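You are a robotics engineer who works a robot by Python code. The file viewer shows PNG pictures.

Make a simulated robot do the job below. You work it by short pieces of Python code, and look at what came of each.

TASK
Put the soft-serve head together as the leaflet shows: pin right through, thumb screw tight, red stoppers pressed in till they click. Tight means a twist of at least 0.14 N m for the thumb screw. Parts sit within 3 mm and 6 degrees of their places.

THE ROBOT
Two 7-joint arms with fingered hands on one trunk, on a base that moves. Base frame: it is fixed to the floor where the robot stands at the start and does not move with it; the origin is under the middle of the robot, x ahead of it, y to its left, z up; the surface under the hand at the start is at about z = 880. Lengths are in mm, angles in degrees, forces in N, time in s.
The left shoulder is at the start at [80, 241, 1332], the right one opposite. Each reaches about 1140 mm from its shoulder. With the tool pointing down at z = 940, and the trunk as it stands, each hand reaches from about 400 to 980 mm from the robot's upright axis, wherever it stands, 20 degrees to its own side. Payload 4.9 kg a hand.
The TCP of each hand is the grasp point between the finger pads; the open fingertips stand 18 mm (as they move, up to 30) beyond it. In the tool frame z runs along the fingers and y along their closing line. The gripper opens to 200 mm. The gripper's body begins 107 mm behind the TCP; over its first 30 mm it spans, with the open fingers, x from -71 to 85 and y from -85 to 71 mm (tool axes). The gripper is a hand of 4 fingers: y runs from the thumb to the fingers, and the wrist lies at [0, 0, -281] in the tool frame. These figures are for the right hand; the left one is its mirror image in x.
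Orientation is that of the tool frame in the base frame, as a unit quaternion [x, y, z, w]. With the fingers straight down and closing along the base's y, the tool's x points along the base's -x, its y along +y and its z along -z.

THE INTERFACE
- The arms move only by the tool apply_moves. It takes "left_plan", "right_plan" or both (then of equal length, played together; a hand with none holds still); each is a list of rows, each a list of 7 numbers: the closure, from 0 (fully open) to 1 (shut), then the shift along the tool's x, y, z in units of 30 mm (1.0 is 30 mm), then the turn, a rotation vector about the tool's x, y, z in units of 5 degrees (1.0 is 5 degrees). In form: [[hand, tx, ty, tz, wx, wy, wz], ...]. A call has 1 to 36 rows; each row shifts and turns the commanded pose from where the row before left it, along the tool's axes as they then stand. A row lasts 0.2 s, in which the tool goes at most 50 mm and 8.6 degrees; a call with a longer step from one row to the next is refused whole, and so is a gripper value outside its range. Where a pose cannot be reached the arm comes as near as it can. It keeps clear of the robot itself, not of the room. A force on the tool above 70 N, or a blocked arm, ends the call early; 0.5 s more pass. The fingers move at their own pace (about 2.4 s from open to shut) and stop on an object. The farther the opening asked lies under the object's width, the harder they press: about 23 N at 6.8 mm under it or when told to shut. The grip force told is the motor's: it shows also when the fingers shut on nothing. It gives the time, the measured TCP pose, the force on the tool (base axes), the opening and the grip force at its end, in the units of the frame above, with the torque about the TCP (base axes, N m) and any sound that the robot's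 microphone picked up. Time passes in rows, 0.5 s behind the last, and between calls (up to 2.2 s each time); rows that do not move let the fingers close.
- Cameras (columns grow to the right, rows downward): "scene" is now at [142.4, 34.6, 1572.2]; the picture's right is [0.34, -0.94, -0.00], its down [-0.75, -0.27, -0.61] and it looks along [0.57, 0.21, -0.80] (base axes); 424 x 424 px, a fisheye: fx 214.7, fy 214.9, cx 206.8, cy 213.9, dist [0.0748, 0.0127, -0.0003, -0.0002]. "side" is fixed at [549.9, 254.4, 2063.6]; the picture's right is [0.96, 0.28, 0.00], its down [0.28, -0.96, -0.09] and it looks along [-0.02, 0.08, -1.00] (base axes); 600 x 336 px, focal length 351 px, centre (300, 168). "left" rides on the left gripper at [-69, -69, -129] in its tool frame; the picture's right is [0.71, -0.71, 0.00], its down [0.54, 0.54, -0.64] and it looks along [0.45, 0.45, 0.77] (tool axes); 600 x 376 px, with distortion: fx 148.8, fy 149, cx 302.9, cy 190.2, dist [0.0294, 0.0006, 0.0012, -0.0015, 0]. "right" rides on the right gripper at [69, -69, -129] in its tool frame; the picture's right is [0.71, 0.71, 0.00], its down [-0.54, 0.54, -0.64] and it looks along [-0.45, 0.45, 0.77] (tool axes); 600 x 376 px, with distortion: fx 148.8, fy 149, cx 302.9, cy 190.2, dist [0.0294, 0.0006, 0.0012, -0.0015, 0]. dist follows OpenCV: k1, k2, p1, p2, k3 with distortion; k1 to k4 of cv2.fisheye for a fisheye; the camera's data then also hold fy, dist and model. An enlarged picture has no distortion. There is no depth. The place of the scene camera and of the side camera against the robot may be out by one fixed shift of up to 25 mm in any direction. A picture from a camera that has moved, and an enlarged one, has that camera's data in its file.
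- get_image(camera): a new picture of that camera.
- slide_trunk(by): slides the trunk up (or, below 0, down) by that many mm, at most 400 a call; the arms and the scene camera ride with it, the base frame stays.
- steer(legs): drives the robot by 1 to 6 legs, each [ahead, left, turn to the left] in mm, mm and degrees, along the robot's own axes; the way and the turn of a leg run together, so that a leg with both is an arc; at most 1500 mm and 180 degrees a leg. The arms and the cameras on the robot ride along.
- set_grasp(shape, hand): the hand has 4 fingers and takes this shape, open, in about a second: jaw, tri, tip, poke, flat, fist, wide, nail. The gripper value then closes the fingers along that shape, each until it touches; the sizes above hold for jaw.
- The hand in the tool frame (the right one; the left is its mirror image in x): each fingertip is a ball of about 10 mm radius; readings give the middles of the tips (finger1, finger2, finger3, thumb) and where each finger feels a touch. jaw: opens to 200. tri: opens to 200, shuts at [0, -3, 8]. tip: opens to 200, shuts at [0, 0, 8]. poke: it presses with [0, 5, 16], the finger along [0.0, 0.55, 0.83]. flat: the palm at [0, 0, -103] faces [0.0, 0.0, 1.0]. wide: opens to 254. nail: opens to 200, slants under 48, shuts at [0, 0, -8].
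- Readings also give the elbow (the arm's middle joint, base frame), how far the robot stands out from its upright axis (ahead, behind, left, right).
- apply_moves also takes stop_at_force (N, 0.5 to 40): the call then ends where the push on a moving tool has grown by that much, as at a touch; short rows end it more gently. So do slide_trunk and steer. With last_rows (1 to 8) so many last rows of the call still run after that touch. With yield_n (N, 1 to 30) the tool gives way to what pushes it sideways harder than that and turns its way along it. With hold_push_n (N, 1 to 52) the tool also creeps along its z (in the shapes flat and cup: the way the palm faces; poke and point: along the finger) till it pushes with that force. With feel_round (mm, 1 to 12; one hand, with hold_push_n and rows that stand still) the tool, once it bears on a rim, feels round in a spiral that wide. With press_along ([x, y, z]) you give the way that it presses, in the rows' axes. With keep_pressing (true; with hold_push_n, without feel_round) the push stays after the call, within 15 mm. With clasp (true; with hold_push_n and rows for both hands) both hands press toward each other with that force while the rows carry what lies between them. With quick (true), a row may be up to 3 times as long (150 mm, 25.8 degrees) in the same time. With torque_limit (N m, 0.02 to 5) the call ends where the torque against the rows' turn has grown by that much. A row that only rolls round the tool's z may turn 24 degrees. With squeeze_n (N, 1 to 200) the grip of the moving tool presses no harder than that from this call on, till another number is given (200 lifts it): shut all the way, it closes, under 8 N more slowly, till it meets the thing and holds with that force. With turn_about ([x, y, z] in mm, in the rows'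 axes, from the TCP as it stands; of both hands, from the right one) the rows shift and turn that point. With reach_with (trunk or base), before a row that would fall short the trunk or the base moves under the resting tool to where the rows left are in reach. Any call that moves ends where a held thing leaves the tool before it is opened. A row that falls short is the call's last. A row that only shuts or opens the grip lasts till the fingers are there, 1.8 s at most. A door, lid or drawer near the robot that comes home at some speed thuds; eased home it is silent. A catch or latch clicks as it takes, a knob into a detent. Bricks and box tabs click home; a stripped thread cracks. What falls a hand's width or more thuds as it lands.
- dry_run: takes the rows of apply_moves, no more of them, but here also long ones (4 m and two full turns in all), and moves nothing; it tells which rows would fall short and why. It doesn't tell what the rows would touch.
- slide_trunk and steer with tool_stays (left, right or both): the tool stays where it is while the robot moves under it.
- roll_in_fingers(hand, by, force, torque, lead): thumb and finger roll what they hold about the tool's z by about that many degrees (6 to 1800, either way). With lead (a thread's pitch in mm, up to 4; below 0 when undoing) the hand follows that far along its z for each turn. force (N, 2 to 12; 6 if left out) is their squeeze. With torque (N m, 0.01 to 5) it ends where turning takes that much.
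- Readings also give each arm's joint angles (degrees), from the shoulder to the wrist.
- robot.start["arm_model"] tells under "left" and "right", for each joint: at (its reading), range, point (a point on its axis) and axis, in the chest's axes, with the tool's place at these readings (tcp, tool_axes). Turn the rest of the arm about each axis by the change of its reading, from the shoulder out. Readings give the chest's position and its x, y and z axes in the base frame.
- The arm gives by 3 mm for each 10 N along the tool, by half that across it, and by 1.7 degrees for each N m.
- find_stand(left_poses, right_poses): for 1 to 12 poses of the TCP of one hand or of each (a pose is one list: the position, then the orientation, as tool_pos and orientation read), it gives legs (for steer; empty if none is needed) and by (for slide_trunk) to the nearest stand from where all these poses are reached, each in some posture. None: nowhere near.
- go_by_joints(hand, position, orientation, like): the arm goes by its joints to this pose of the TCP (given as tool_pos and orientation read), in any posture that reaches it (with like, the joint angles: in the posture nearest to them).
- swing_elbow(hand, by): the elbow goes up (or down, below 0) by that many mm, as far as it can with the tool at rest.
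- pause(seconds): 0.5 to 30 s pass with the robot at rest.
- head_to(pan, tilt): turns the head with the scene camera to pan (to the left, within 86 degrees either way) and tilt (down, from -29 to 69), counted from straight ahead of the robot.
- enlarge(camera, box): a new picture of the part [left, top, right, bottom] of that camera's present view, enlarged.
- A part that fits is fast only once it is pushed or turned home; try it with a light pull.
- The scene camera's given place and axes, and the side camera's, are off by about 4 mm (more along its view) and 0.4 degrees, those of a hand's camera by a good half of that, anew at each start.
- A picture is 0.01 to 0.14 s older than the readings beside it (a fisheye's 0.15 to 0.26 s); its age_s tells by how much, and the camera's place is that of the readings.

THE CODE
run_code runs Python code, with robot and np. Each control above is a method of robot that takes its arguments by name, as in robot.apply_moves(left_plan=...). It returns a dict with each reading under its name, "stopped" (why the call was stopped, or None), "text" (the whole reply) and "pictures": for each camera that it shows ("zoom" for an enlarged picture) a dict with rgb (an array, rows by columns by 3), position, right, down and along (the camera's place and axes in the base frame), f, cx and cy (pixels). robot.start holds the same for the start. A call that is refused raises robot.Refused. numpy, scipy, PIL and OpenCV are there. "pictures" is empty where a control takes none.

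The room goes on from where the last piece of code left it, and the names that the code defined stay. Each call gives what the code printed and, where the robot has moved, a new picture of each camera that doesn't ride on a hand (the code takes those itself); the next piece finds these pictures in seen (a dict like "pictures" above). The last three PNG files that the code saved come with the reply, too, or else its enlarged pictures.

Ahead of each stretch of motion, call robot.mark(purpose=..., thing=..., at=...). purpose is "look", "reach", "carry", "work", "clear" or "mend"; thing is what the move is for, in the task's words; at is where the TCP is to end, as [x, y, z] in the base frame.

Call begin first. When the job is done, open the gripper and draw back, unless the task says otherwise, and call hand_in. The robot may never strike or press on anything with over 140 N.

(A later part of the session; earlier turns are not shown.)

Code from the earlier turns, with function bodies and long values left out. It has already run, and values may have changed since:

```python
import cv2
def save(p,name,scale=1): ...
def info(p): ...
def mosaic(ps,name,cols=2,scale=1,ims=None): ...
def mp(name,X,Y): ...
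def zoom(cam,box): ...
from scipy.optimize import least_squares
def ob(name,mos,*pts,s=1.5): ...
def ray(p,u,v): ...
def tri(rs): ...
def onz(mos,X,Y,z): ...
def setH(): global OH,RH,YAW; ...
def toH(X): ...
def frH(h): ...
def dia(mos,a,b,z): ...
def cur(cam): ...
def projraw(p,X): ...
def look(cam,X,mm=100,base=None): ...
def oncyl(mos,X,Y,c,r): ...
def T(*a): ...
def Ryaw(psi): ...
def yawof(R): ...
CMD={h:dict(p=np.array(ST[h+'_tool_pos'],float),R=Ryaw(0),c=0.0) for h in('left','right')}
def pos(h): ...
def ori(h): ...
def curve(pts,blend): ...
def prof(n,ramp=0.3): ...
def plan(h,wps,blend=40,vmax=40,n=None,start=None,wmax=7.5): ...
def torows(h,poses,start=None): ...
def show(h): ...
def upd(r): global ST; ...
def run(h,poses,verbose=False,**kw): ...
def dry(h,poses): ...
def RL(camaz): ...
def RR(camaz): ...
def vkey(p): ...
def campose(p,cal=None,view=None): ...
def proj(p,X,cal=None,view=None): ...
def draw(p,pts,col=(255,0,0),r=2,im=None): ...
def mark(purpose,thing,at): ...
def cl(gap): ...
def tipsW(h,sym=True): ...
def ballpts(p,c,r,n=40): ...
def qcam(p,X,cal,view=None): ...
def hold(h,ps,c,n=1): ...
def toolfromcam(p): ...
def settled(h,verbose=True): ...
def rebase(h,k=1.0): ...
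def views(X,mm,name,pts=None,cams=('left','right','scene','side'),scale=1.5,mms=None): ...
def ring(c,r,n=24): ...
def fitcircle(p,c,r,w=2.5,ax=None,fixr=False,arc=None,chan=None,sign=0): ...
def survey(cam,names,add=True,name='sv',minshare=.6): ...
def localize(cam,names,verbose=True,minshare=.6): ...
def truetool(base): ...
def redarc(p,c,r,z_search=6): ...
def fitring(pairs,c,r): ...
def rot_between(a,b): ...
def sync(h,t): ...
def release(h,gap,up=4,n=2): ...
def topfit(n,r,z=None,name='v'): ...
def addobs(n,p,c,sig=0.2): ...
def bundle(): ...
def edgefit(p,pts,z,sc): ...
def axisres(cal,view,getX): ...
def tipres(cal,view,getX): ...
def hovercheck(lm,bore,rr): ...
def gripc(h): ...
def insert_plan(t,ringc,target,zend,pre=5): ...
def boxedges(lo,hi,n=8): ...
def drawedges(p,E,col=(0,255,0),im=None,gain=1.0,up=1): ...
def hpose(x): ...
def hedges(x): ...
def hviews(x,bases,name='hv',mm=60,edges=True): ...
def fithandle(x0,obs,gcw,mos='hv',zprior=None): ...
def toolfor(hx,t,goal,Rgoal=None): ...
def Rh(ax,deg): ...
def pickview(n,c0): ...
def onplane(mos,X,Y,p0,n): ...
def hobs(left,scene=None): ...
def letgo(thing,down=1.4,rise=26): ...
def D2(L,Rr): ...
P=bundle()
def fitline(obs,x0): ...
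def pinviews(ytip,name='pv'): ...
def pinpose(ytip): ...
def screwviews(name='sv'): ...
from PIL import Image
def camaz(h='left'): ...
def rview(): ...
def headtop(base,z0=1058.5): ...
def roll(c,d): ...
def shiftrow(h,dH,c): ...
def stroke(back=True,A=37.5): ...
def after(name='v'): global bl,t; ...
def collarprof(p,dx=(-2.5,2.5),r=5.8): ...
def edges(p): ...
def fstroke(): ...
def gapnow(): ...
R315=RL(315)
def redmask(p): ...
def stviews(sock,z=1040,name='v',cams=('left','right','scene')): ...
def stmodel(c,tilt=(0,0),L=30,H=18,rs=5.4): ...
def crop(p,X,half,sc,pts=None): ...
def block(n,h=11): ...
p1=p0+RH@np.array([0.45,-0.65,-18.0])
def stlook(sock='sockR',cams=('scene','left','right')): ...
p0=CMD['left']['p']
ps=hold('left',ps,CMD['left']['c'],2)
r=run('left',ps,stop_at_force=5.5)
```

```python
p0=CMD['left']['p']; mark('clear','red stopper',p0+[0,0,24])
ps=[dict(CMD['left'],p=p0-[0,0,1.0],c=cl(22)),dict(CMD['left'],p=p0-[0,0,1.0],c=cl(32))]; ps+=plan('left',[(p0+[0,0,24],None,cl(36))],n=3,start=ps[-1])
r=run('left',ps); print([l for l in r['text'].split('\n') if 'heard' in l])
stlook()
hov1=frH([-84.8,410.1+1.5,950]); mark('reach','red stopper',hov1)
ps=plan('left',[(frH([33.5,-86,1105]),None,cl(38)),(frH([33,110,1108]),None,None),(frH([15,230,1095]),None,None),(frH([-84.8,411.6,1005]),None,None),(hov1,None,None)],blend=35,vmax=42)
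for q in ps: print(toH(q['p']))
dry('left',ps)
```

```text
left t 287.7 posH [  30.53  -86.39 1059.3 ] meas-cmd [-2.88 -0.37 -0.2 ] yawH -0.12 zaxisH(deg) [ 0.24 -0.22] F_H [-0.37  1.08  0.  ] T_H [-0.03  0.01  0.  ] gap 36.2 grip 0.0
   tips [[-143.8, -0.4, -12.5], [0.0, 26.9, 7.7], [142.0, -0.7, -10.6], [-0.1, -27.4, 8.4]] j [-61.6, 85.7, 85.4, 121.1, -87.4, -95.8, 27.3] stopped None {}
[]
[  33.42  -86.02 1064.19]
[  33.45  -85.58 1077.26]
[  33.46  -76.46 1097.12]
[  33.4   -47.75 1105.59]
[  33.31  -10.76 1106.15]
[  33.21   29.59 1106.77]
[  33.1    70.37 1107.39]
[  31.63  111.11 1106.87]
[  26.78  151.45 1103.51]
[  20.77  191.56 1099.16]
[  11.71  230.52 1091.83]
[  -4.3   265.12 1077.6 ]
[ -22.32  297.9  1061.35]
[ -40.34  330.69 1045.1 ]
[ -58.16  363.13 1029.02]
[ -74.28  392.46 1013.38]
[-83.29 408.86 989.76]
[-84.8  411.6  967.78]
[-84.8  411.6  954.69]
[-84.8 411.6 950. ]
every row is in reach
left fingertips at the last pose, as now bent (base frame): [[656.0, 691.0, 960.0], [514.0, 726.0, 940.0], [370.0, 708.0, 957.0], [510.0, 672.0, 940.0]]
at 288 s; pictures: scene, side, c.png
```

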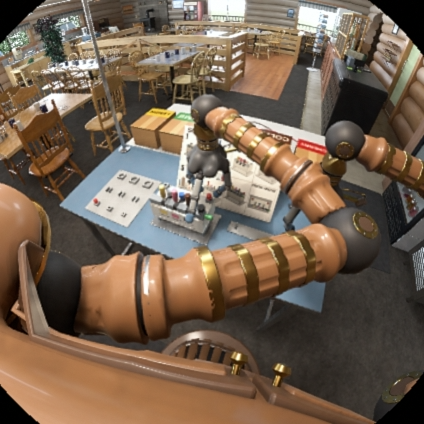

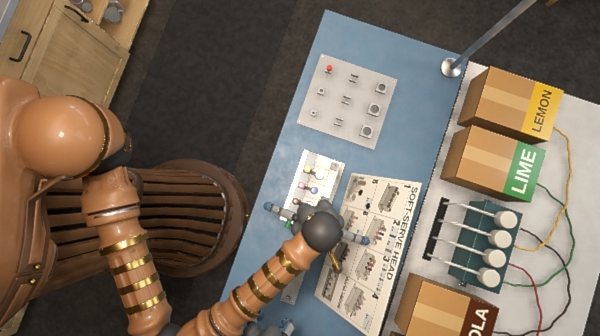

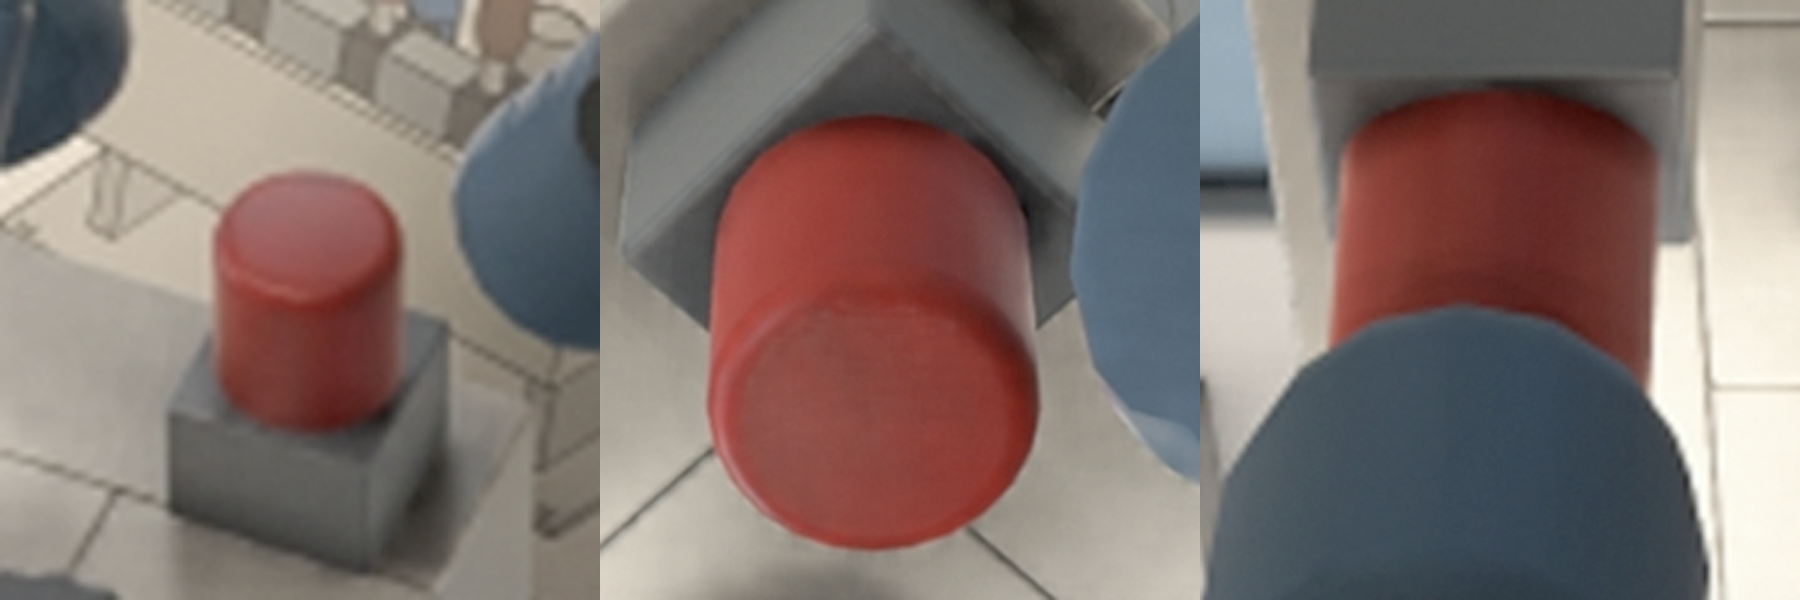

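```python
mark('reach','red stopper',hov1)
r=run('left',ps)
P['red1'][2]=919.1
c,tt=topfit('red1',8.5)
```

```text
left t 292.7 posH [-85.01 410.48 947.9 ] meas-cmd [-0.21 -1.12 -2.1 ] yawH -0.12 zaxisH(deg) [ 0.24 -0.22] F_H [0.88 0.35 0.8 ] T_H [-0.04 -0.02  0.02] gap 39.3 grip 0.1
   tips [[-146.6, 0.0, -12.6], [0.1, 29.1, 7.4], [144.8, 0.0, -14.3], [-0.1, -29.4, 8.2]] j [0.7, 81.3, 94.1, 99.0, -79.6, -87.9, -13.8] stopped None {}
red1 seen off [0.42 1.03 0.  ] r 8.93 share 0.66 part-tool [  1.16   0.31 -28.74]
at 293 s; pictures: scene, side, v.png
```

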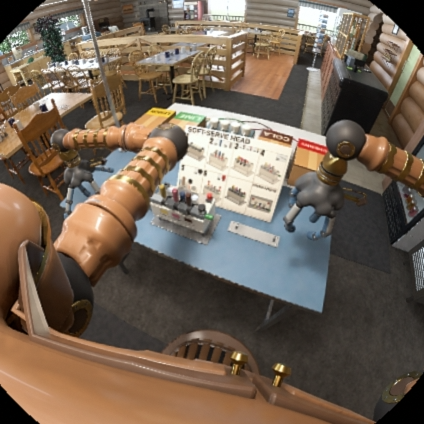

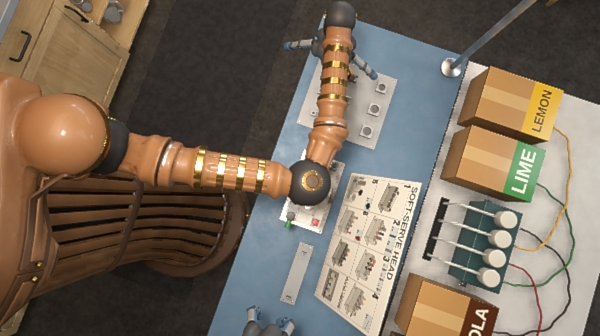

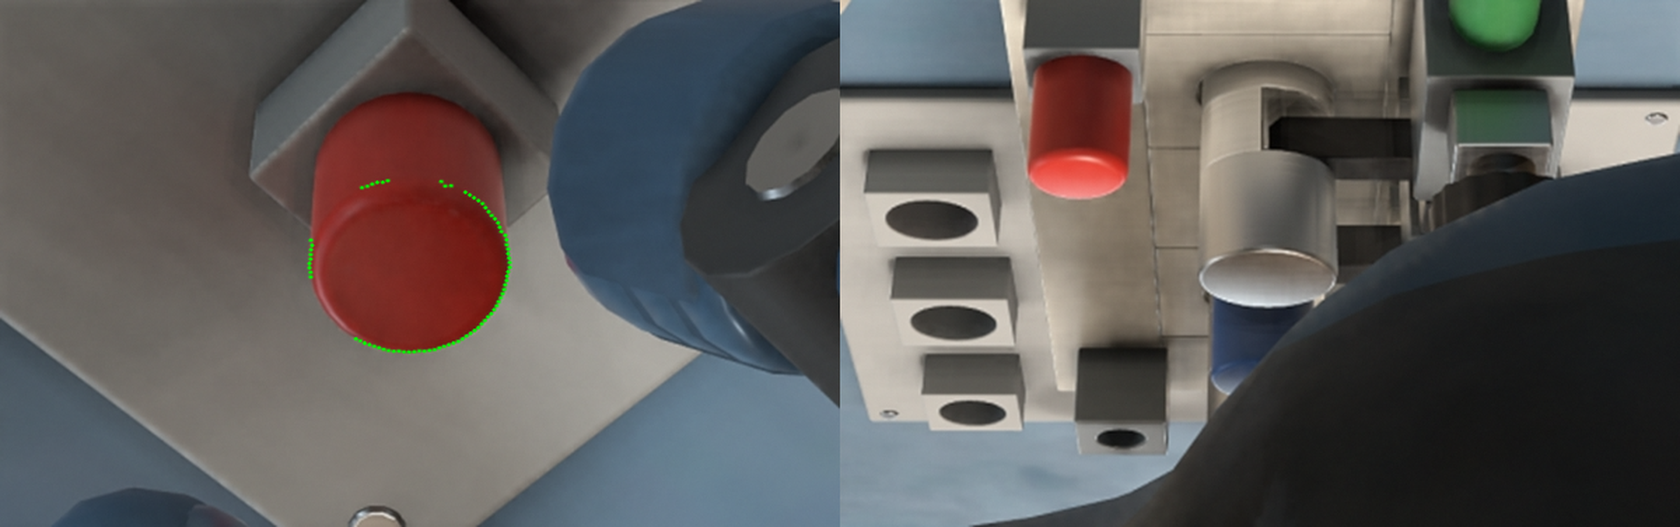

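```python
p0=CMD['left']['p']; g=p0+RH@np.array([1.1,0.3,-29.5])
mark('reach','red stopper',g)
ps=plan('left',[(g+[0,0,20],None,cl(36)),(g,None,cl(32))],blend=8,n=5)
ps=hold('left',ps,cl(24),1); ps=hold('left',ps,cl(10),1)
r=run('left',ps,squeeze_n=18)
c2,tt=topfit('red1',8.5); print(toH(tt))
```

```text
left t 294.7 posH [-83.57 409.87 918.1 ] meas-cmd [0. 0. 0.] yawH -0.12 zaxisH(deg) [ 0.24 -0.22] F_H [-0.13  0.49 -0.5 ] T_H [ 0.02 -0.02  0.  ] gap 27.2 grip 17.1
   tips [[-138.8, 0.6, -6.4], [0.2, 14.2, 3.3], [137.9, 0.1, -6.1], [0.2, -17.0, 5.3]] j [0.7, 79.6, 96.2, 97.9, -77.6, -85.9, -13.2] stopped stopped in row 6 (left hand): the held thing left the tool; the commanded pose is now the measured one {'left_touch': [None, [0.8, 7.3, 3.9], None, [1.4, -10.4, 3.9]]}
red1 seen off [-1.91 -0.71  0.  ] r 8.79 share 0.64 part-tool [-2.51  0.57  0.71]
[-84.18 408.81 918.39]
at 295 s; pictures: scene, side, v.png
```

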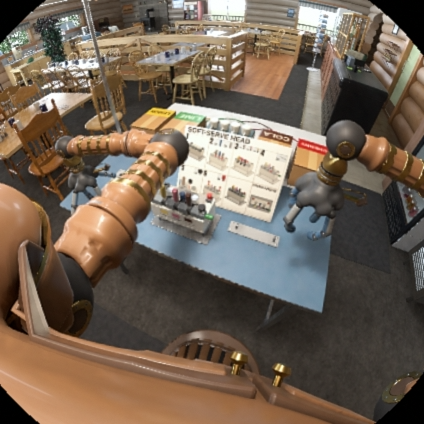

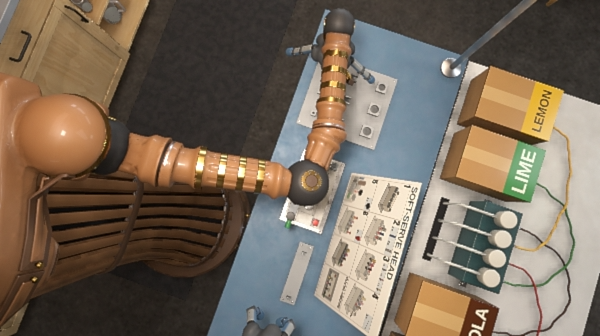

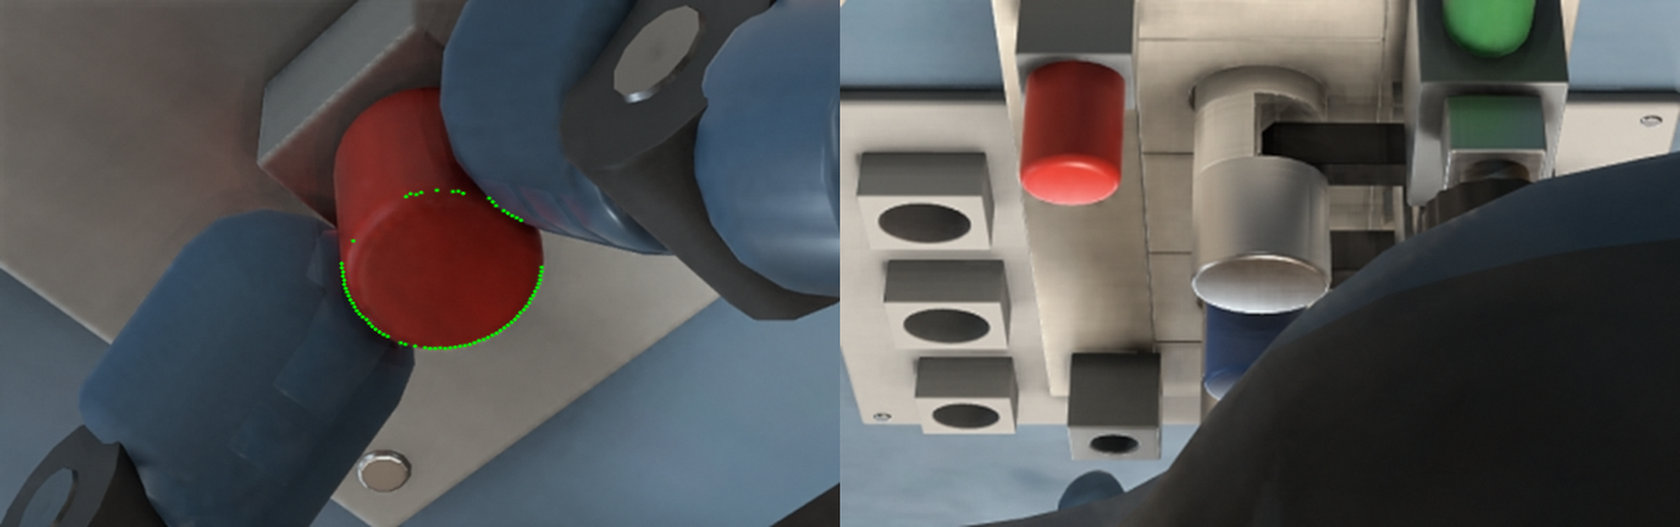

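```python
CMD['left']=dict(p=pos('left'),R=ori('left'),c=cl(10))
p0=CMD['left']['p']; hovL=frH([33.2,89.8,1062])
mark('carry','red stopper',hovL)
ps=[dict(CMD['left'])]+[dict(CMD['left'],p=p0+[0,0,z]) for z in (5,13,21)]
r=run('left',ps,squeeze_n=18)
bl=cur('left'); t,R=toolfromcam(bl); X=t-[0,0,12]
mosaic([look('left',X,60,bl),look('scene',X,100),look('right',X,100),look('side',X,100)],'v',2,1.5)
```

```text
left t 296.0 posH [-82.86 409.71 938.7 ] meas-cmd [ 0.71 -0.16 -0.4 ] yawH -0.12 zaxisH(deg) [ 0.24 -0.22] F_H [-0.45 -0.93  0.5 ] T_H [-0.02 -0.03 -0.01] gap 25.4 grip 17.4
   tips [[-115.7, 0.1, 6.8], [-0.3, 14.2, 3.2], [122.0, -0.4, 3.6], [0.2, -17.0, 5.3]] j [0.5, 80.6, 94.6, 98.6, -78.9, -87.4, -13.4] stopped None {'left_touch': [None, [1.0, 7.2, 5.3], None, [0.7, -10.1, 5.5]]}
at 296 s; pictures: scene, side, v.png
```

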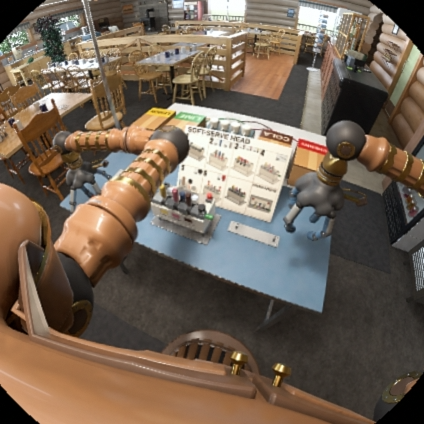

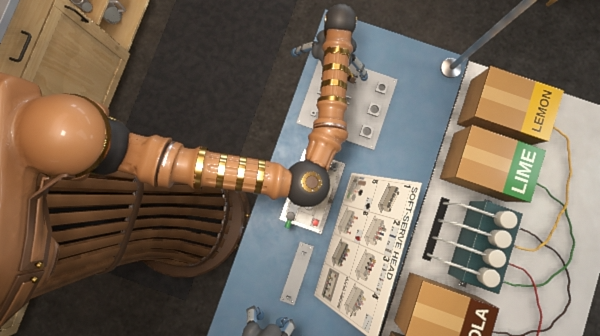

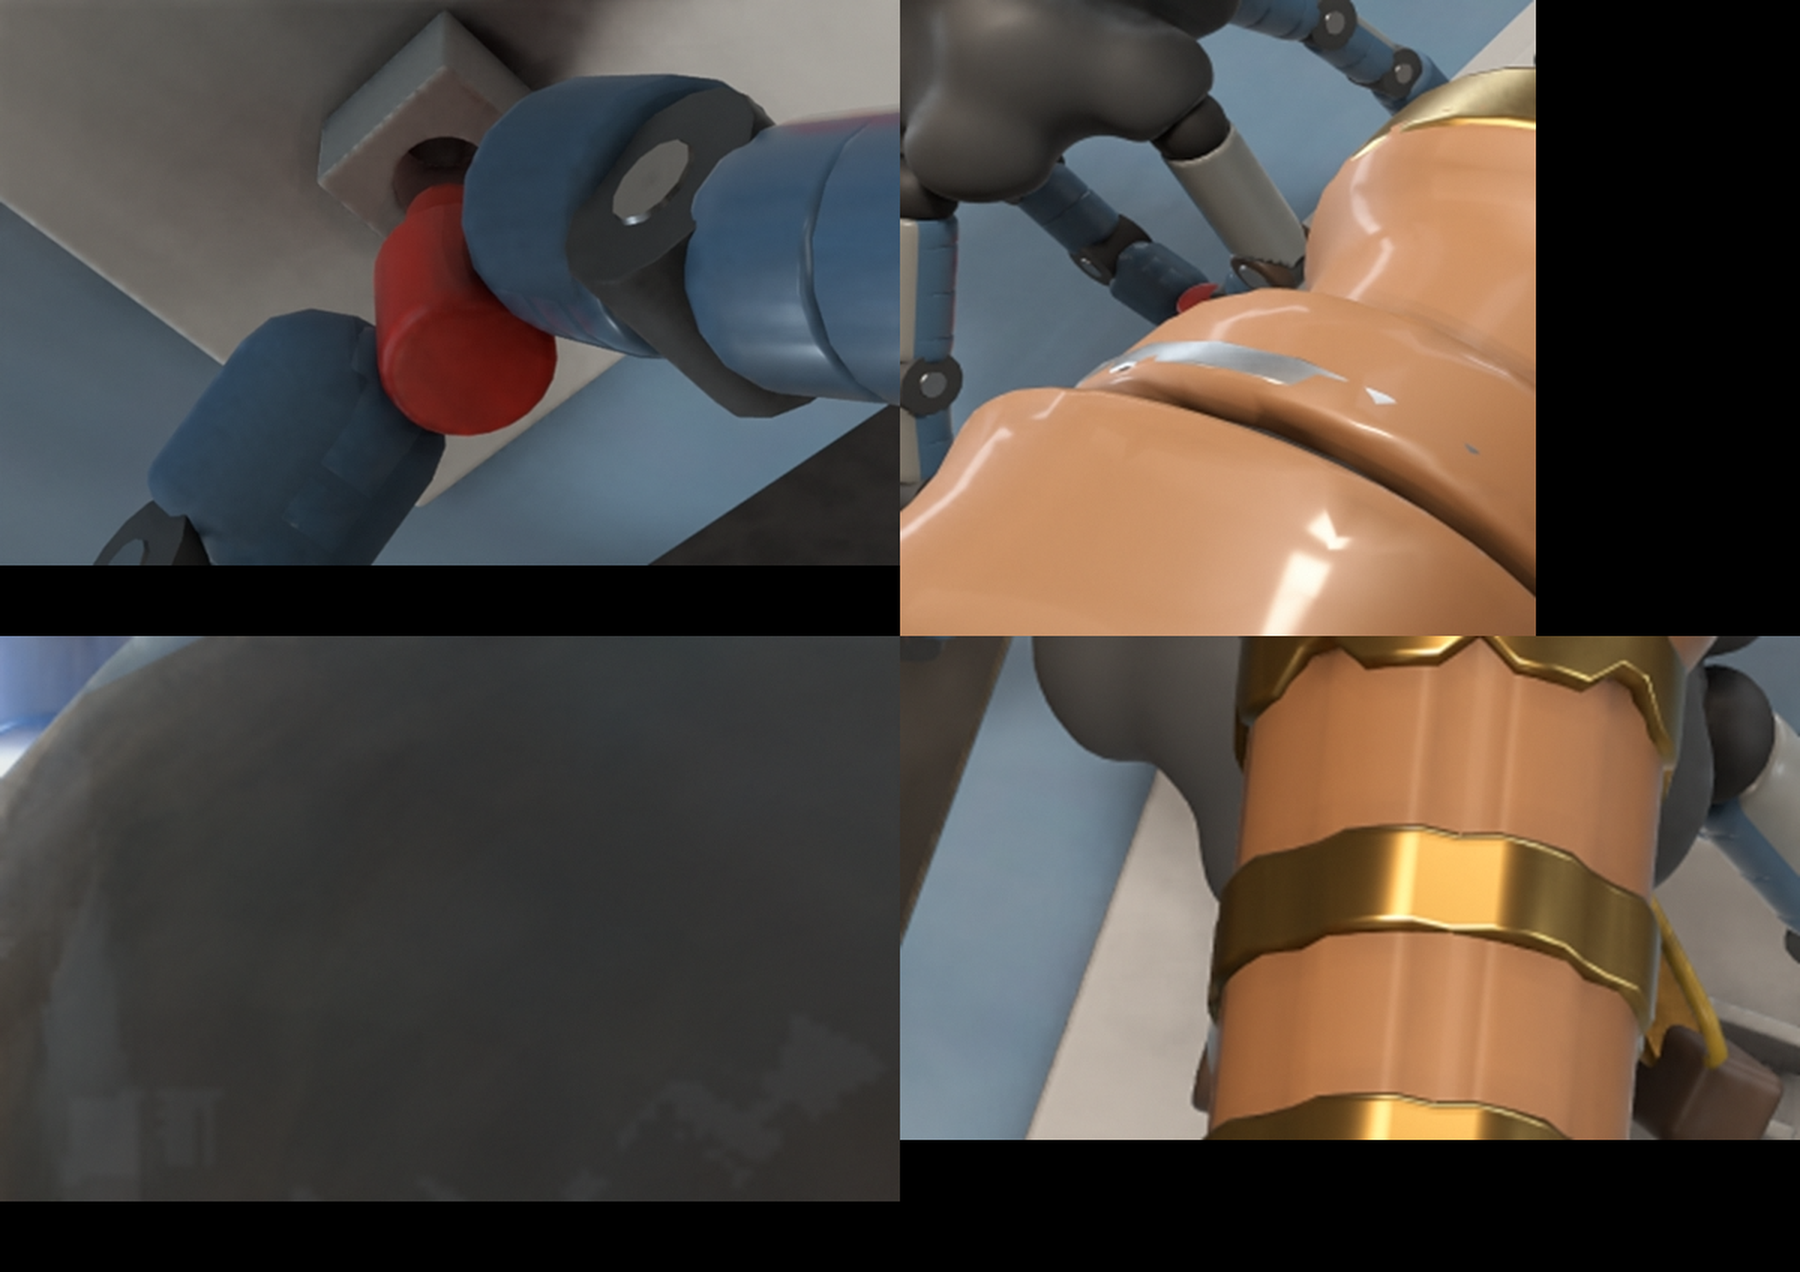

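```python
p0=CMD['left']['p']; mark('carry','red stopper',hovL)
ps=plan('left',[(p0+[0,0,55],R315,None),(frH([22,225,1080]),None,None),(frH([33.2,89.8,1095]),None,None),(hovL,None,None)],blend=30,vmax=42)
for q in ps: print(toH(q['p']))
r=run('left',ps)
SV=stviews('sockL')
t,R=truetool(localize('left',['sockL'],False)); print('tool',toH(t))
c0=t+RH@np.array([-0.5,-1.2,1.5]); print(toH(c0))
mosaic(SV,'v',2,1.5,ims=[draw(p,np.vstack([stmodel(c0,rs=5,H=17),ring(P['sockL'],5.8,32)]),col=(0,255,0),r=.5) for p in SV])
```

```text
[-83.57 409.87 945.36]
[-83.57 409.86 964.29]
[-78.73 401.39 993.03]
[ -62.06  372.19 1011.61]
[ -43.41  339.55 1026.78]
[ -24.77  306.9  1041.95]
[  -6.13  274.25 1057.11]
[  12.27  241.4  1072.12]
[  23.48  203.98 1082.14]
[  27.06  163.87 1086.78]
[  30.25  125.4  1091.05]
[  32.67   96.16 1085.69]
[  33.19   89.88 1068.26]
[  33.2   89.8 1062. ]
left t 299.9 posH [  32.56   90.25 1062.2 ] meas-cmd [-0.64  0.45  0.2 ] yawH -0.24 zaxisH(deg) [-0.22 -0.24] F_H [ 0.67  0.44 -2.  ] T_H [-0.02 -0.01 -0.03] gap 25.5 grip 18.4
   tips [[-115.7, 0.1, 6.8], [-0.3, 14.2, 3.2], [116.6, -0.1, 6.8], [0.2, -17.0, 5.3]] j [-40.1, 86.9, 86.2, 116.3, -88.0, -94.8, 10.4] stopped None {'left_touch': [None, [0.5, 7.0, 5.2], None, [0.9, -10.1, 4.9]]}
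left view fix [-0.07 -0.41 -0.08  0.12 -0.02 -0.01] on [('sockL', [-0.8, 0.6])] res 0.1
right no landmarks
scene view fix [ 0.   -0.01 -0.    0.01  0.    0.  ] on [('sockL', [-0.2, -0.0])] res 0.0
tool [  32.48   89.48 1062.28]
[  31.98   88.28 1063.78]
at 300 s; pictures: scene, side, v.png
```

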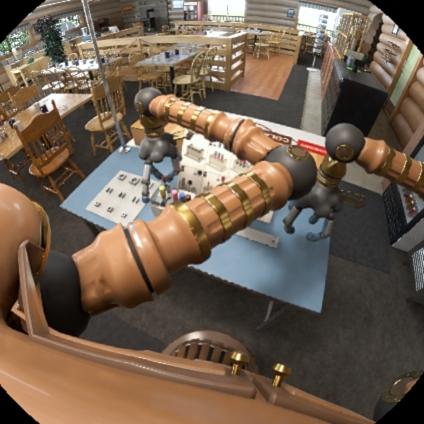

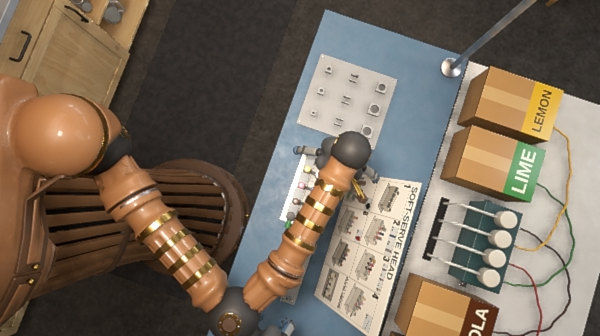

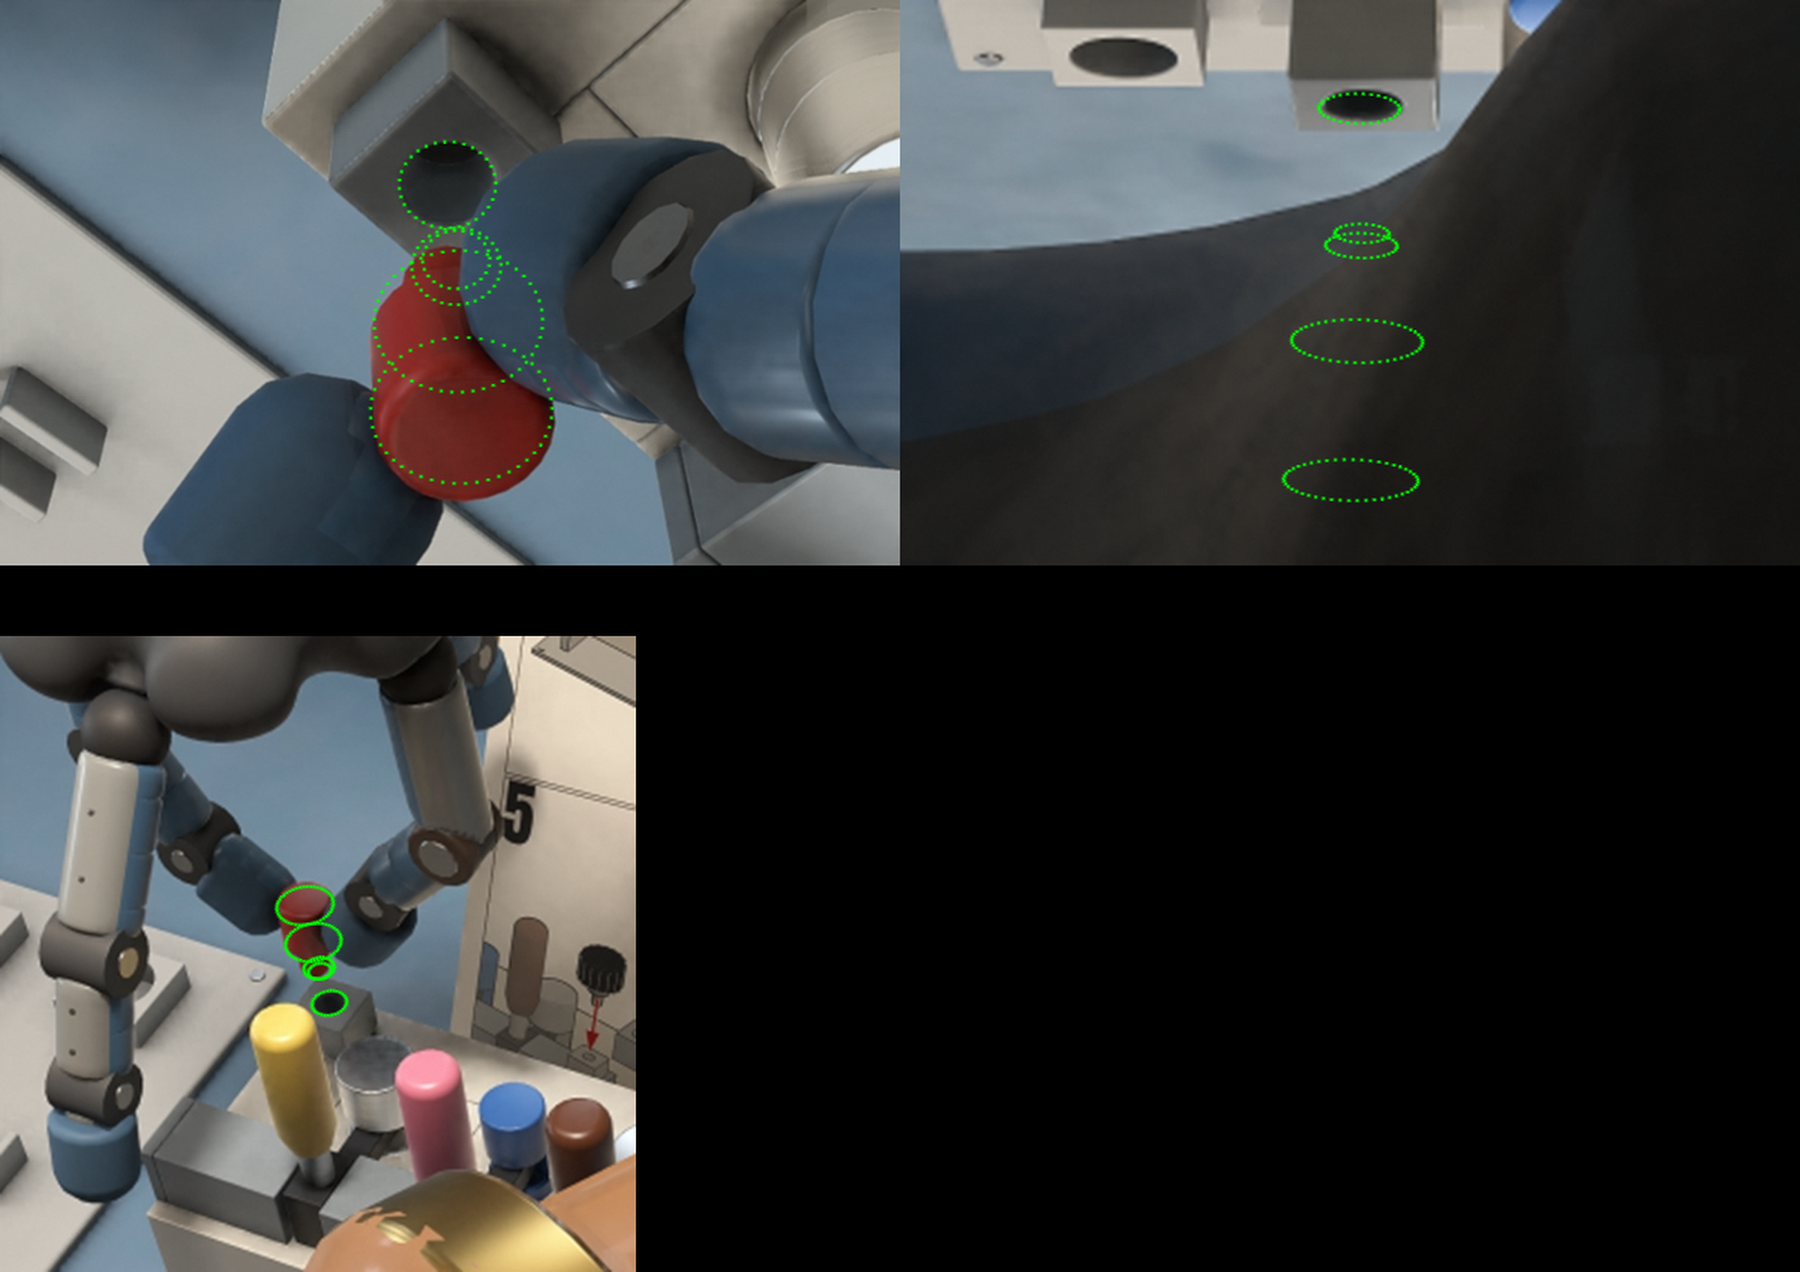

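```python
def stparts(x,H=17,L=29.5):
    c=frH(x[:3]); ax=RH@np.array([np.radians(x[3]),np.radians(x[4]),1.]); ax/=np.linalg.norm(ax)
    u=np.cross([0,1,0],ax); u/=np.linalg.norm(u); v=np.cross(ax,u); a=np.linspace(0,2*np.pi,64,endpoint=False)
    rg=lambda d,r:c-ax*d+r*(np.outer(np.cos(a),u)+np.outer(np.sin(a),v))
    return [np.vstack([rg(0,7.6),rg(.45,8.55),rg(1.5,9),rg(H,9)]),np.vstack([rg(H,5),rg(L-2,5),rg(L,3.6)])],c-ax*L
def silpts(p,X,half,excl):
    m=redmask(p); uv=proj(p,X); sc=4
    x0,y0=int(uv[0]-half),int(uv[1]-half); mm=cv2.resize(m[max(y0,0):y0+2*half,x0:x0+2*half].astype(np.float32),None,fx=sc,fy=sc,interpolation=cv2.INTER_LINEAR); y0=max(y0,0)
    cs,_=cv2.findContours((mm>0.2).astype(np.uint8),cv2.RETR_EXTERNAL,cv2.CHAIN_APPROX_NONE); c=max(cs,key=cv2.contourArea)[::6,0].astype(float)
    q=(c+.5)/sc-.5+[x0,y0]; return q[[not excl(a*1.5) for a in q]]
def stfit(obs,x0,sig=(9,9,9,9,9)):
    def res(x):
        parts,_=stparts(x); o=[]
        for p,q,s in obs:
            hs=[cv2.convexHull(proj(p,a).astype(np.float32)) for a in parts]
            o+=[max(cv2.pointPolygonTest(h,(float(a[0]),float(a[1])),True) for h in hs)/s/np.sqrt(len(q)/15) for a in q]
        return np.r_[o,(x-x0)/np.array(sig)]
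    s=least_squares(res,np.array(x0,float),diff_step=None,x_scale=1,loss='soft_l1',jac=lambda x:np.array([(res(x+e*.05)-res(x-e*.05))/.1 for e in np.eye(5)]).T)
    J=s.jac; print('top',s.x[:3],'lean',s.x[3:],'tip',toH(stparts(s.x)[1]),'sd',np.sqrt(np.diag(np.linalg.inv(J.T@J)))); return s.x
Xc=c0-[0,0,14]
qL=silpts(SV[0],Xc,130,lambda a:a[0]>455 and a[1]<405)
qS=silpts(SV[2],Xc,50,lambda a:(a[0]>318 and 270<a[1]<330) or (a[0]<287 and 255<a[1]<295))
x=stfit([(SV[0],qL,1.0),(SV[2],qS,0.7)],np.r_[toH(c0),0,0])
def showfit(x,sock,ps,qs):
    pts=np.vstack(stparts(x)[0]+[ring(P[sock],5.8,32)])[::2]; X=(frH(x[:3])+P[sock])/2; ims=[]
    for p,q,half,sc in zip(ps,qs,(150,75),(3,6)):
        pp=dict(p); im=np.asarray(p['rgb']).astype(np.uint8).copy()
        for a in q: im[int(round(a[1])),int(round(a[0]))]=(255,255,0)
        pp['rgb']=im; ims.append(crop(pp,X,half,sc,pts))
    Image.fromarray(np.hstack(ims)).save('c.png')
showfit(x,'sockL',[SV[0],SV[2]],[qL,qS])
```

```text
top [  31.15   88.8  1065.48] lean [-1.79 -0.26] tip [  32.07   88.94 1036.  ] sd [0.13 0.14 0.13 0.47 0.62]
at 300 s; pictures: c.png
```

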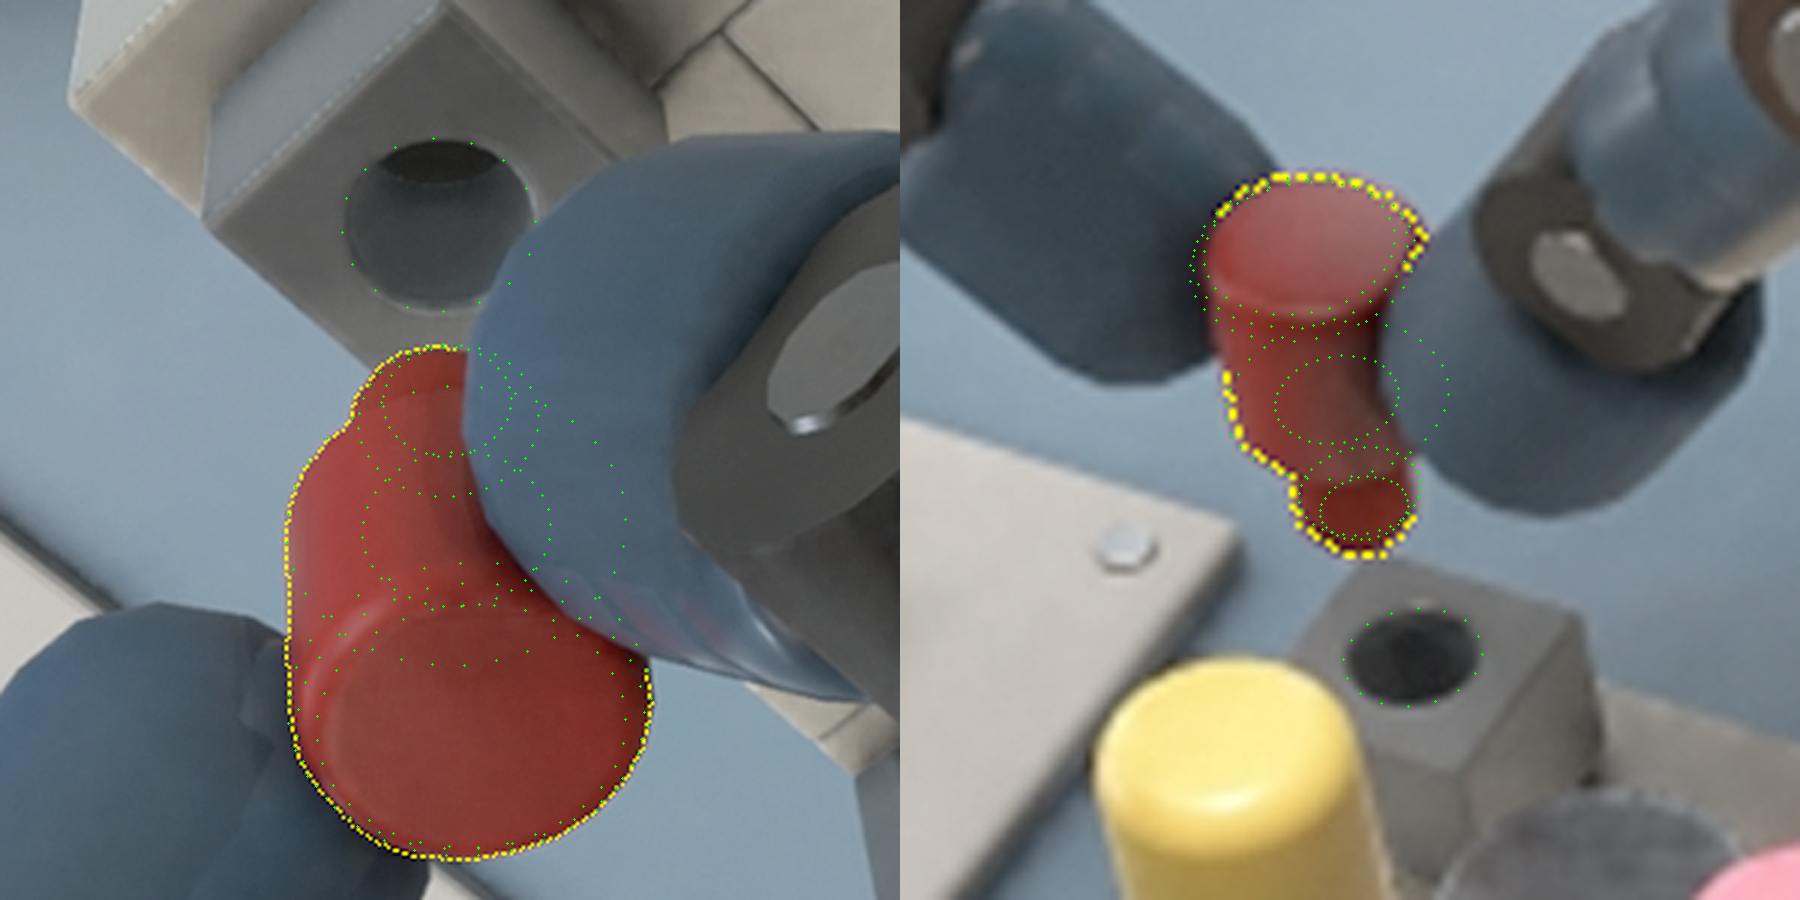

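```python
p0=CMD['left']['p']; p1=p0+RH@np.array([1.1,-0.5,-13.5])
mark('carry','red stopper',p1)
r=run('left',plan('left',[(p0+RH@np.array([1.1,-0.5,-6]),None,None),(p1,None,None)],blend=3,n=4))
SV=stviews('sockL',1030)
x1=x.copy(); x1[:3]+=np.array([33.2,88.2,1022.5])-toH(stparts(x)[1])
pts=np.vstack(stparts(x1)[0]+[ring(P['sockL'],5.8,64)])[::2]; X=frH([33.2,88.2,1028])
Image.fromarray(np.hstack([crop(SV[2],X,60,5,pts),crop(SV[0],X,100,3,pts),crop(SV[1],X,100,3,pts)])).save('c.png')
```

```text
left t 301.2 posH [  32.78   89.96 1048.4 ] meas-cmd [-1.52  0.66 -0.1 ] yawH -0.24 zaxisH(deg) [-0.22 -0.24] F_H [ 0.26  0.62 -0.4 ] T_H [-0.01 -0.01  0.03] gap 25.5 grip 17.6
   tips [[-115.7, 0.1, 6.8], [-0.3, 14.2, 3.2], [116.6, -0.1, 6.8], [0.2, -17.0, 5.3]] j [-40.2, 85.9, 87.3, 116.2, -86.7, -94.2, 10.6] stopped None {'left_touch': [None, [1.0, 7.0, 4.9], None, [1.1, -10.7, 4.9]]}
left no landmarks
right view fix [-0.05  0.03 -0.02 -0.03 -0.04  0.02] on [('sockL', [-0.6, -1.2])] res 0.0
scene no landmarks
at 301 s; pictures: scene, side, c.png
```

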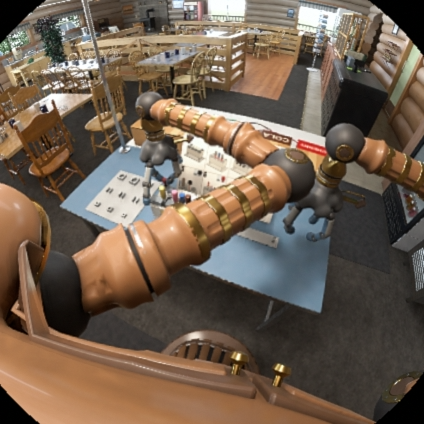

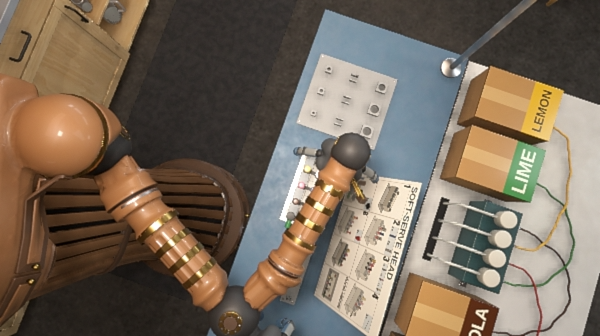

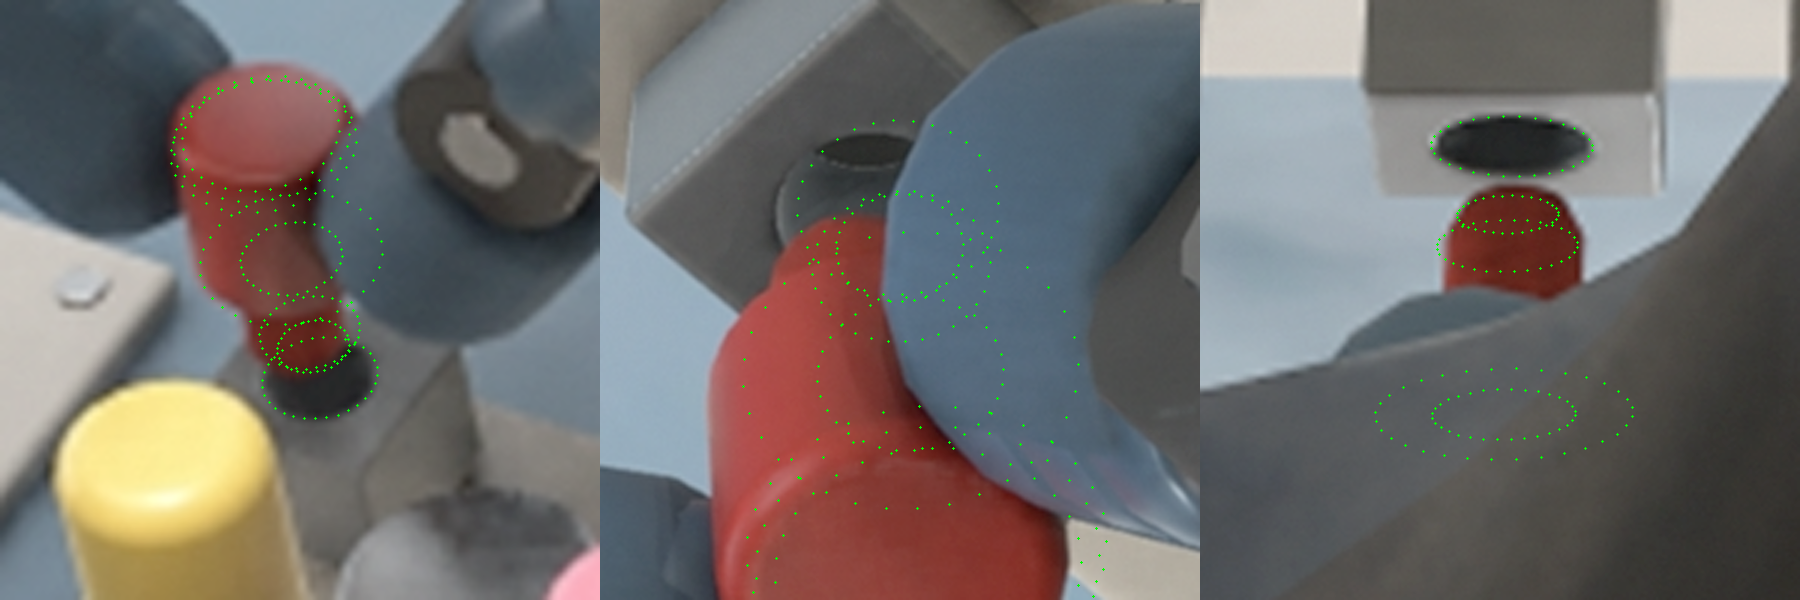

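```python
p0=CMD['left']['p']; p1=p0+RH@np.array([0.3,-1.2,-18.0])
mark('carry','red stopper',p1)
ps=[dict(CMD['left'],p=p0+RH@np.array([0.3+(0.3 if z>9 else 0),-1.2+(0.3 if z>9 else 0),-z])) for z in (1.0,3.5,7,10,12,14,16,18)]
r=run('left',ps,stop_at_force=5); print([l for l in r['text'].split('\n') if 'heard' in l])
stlook('sockL')
```

```text
left t 303.1 posH [  34.2    89.74 1032.1 ] meas-cmd [-0.7   1.34  1.6 ] yawH -0.24 zaxisH(deg) [-0.11 -0.23] F_H [ 0.31 -0.08  3.1 ] T_H [-0.04 -0.02  0.03] gap 25.5 grip 17.9
   tips [[-115.7, 0.1, 6.8], [-0.3, 14.2, 3.2], [116.6, -0.1, 6.8], [0.2, -17.0, 5.3]] j [-40.3, 84.7, 88.7, 116.0, -84.9, -93.6, 10.9] stopped None {'left_touch': [None, [1.4, 7.0, 4.7], None, [0.0, -9.6, 4.7]]}
['heard: snap']
at 303 s; pictures: scene, side, c.png
```

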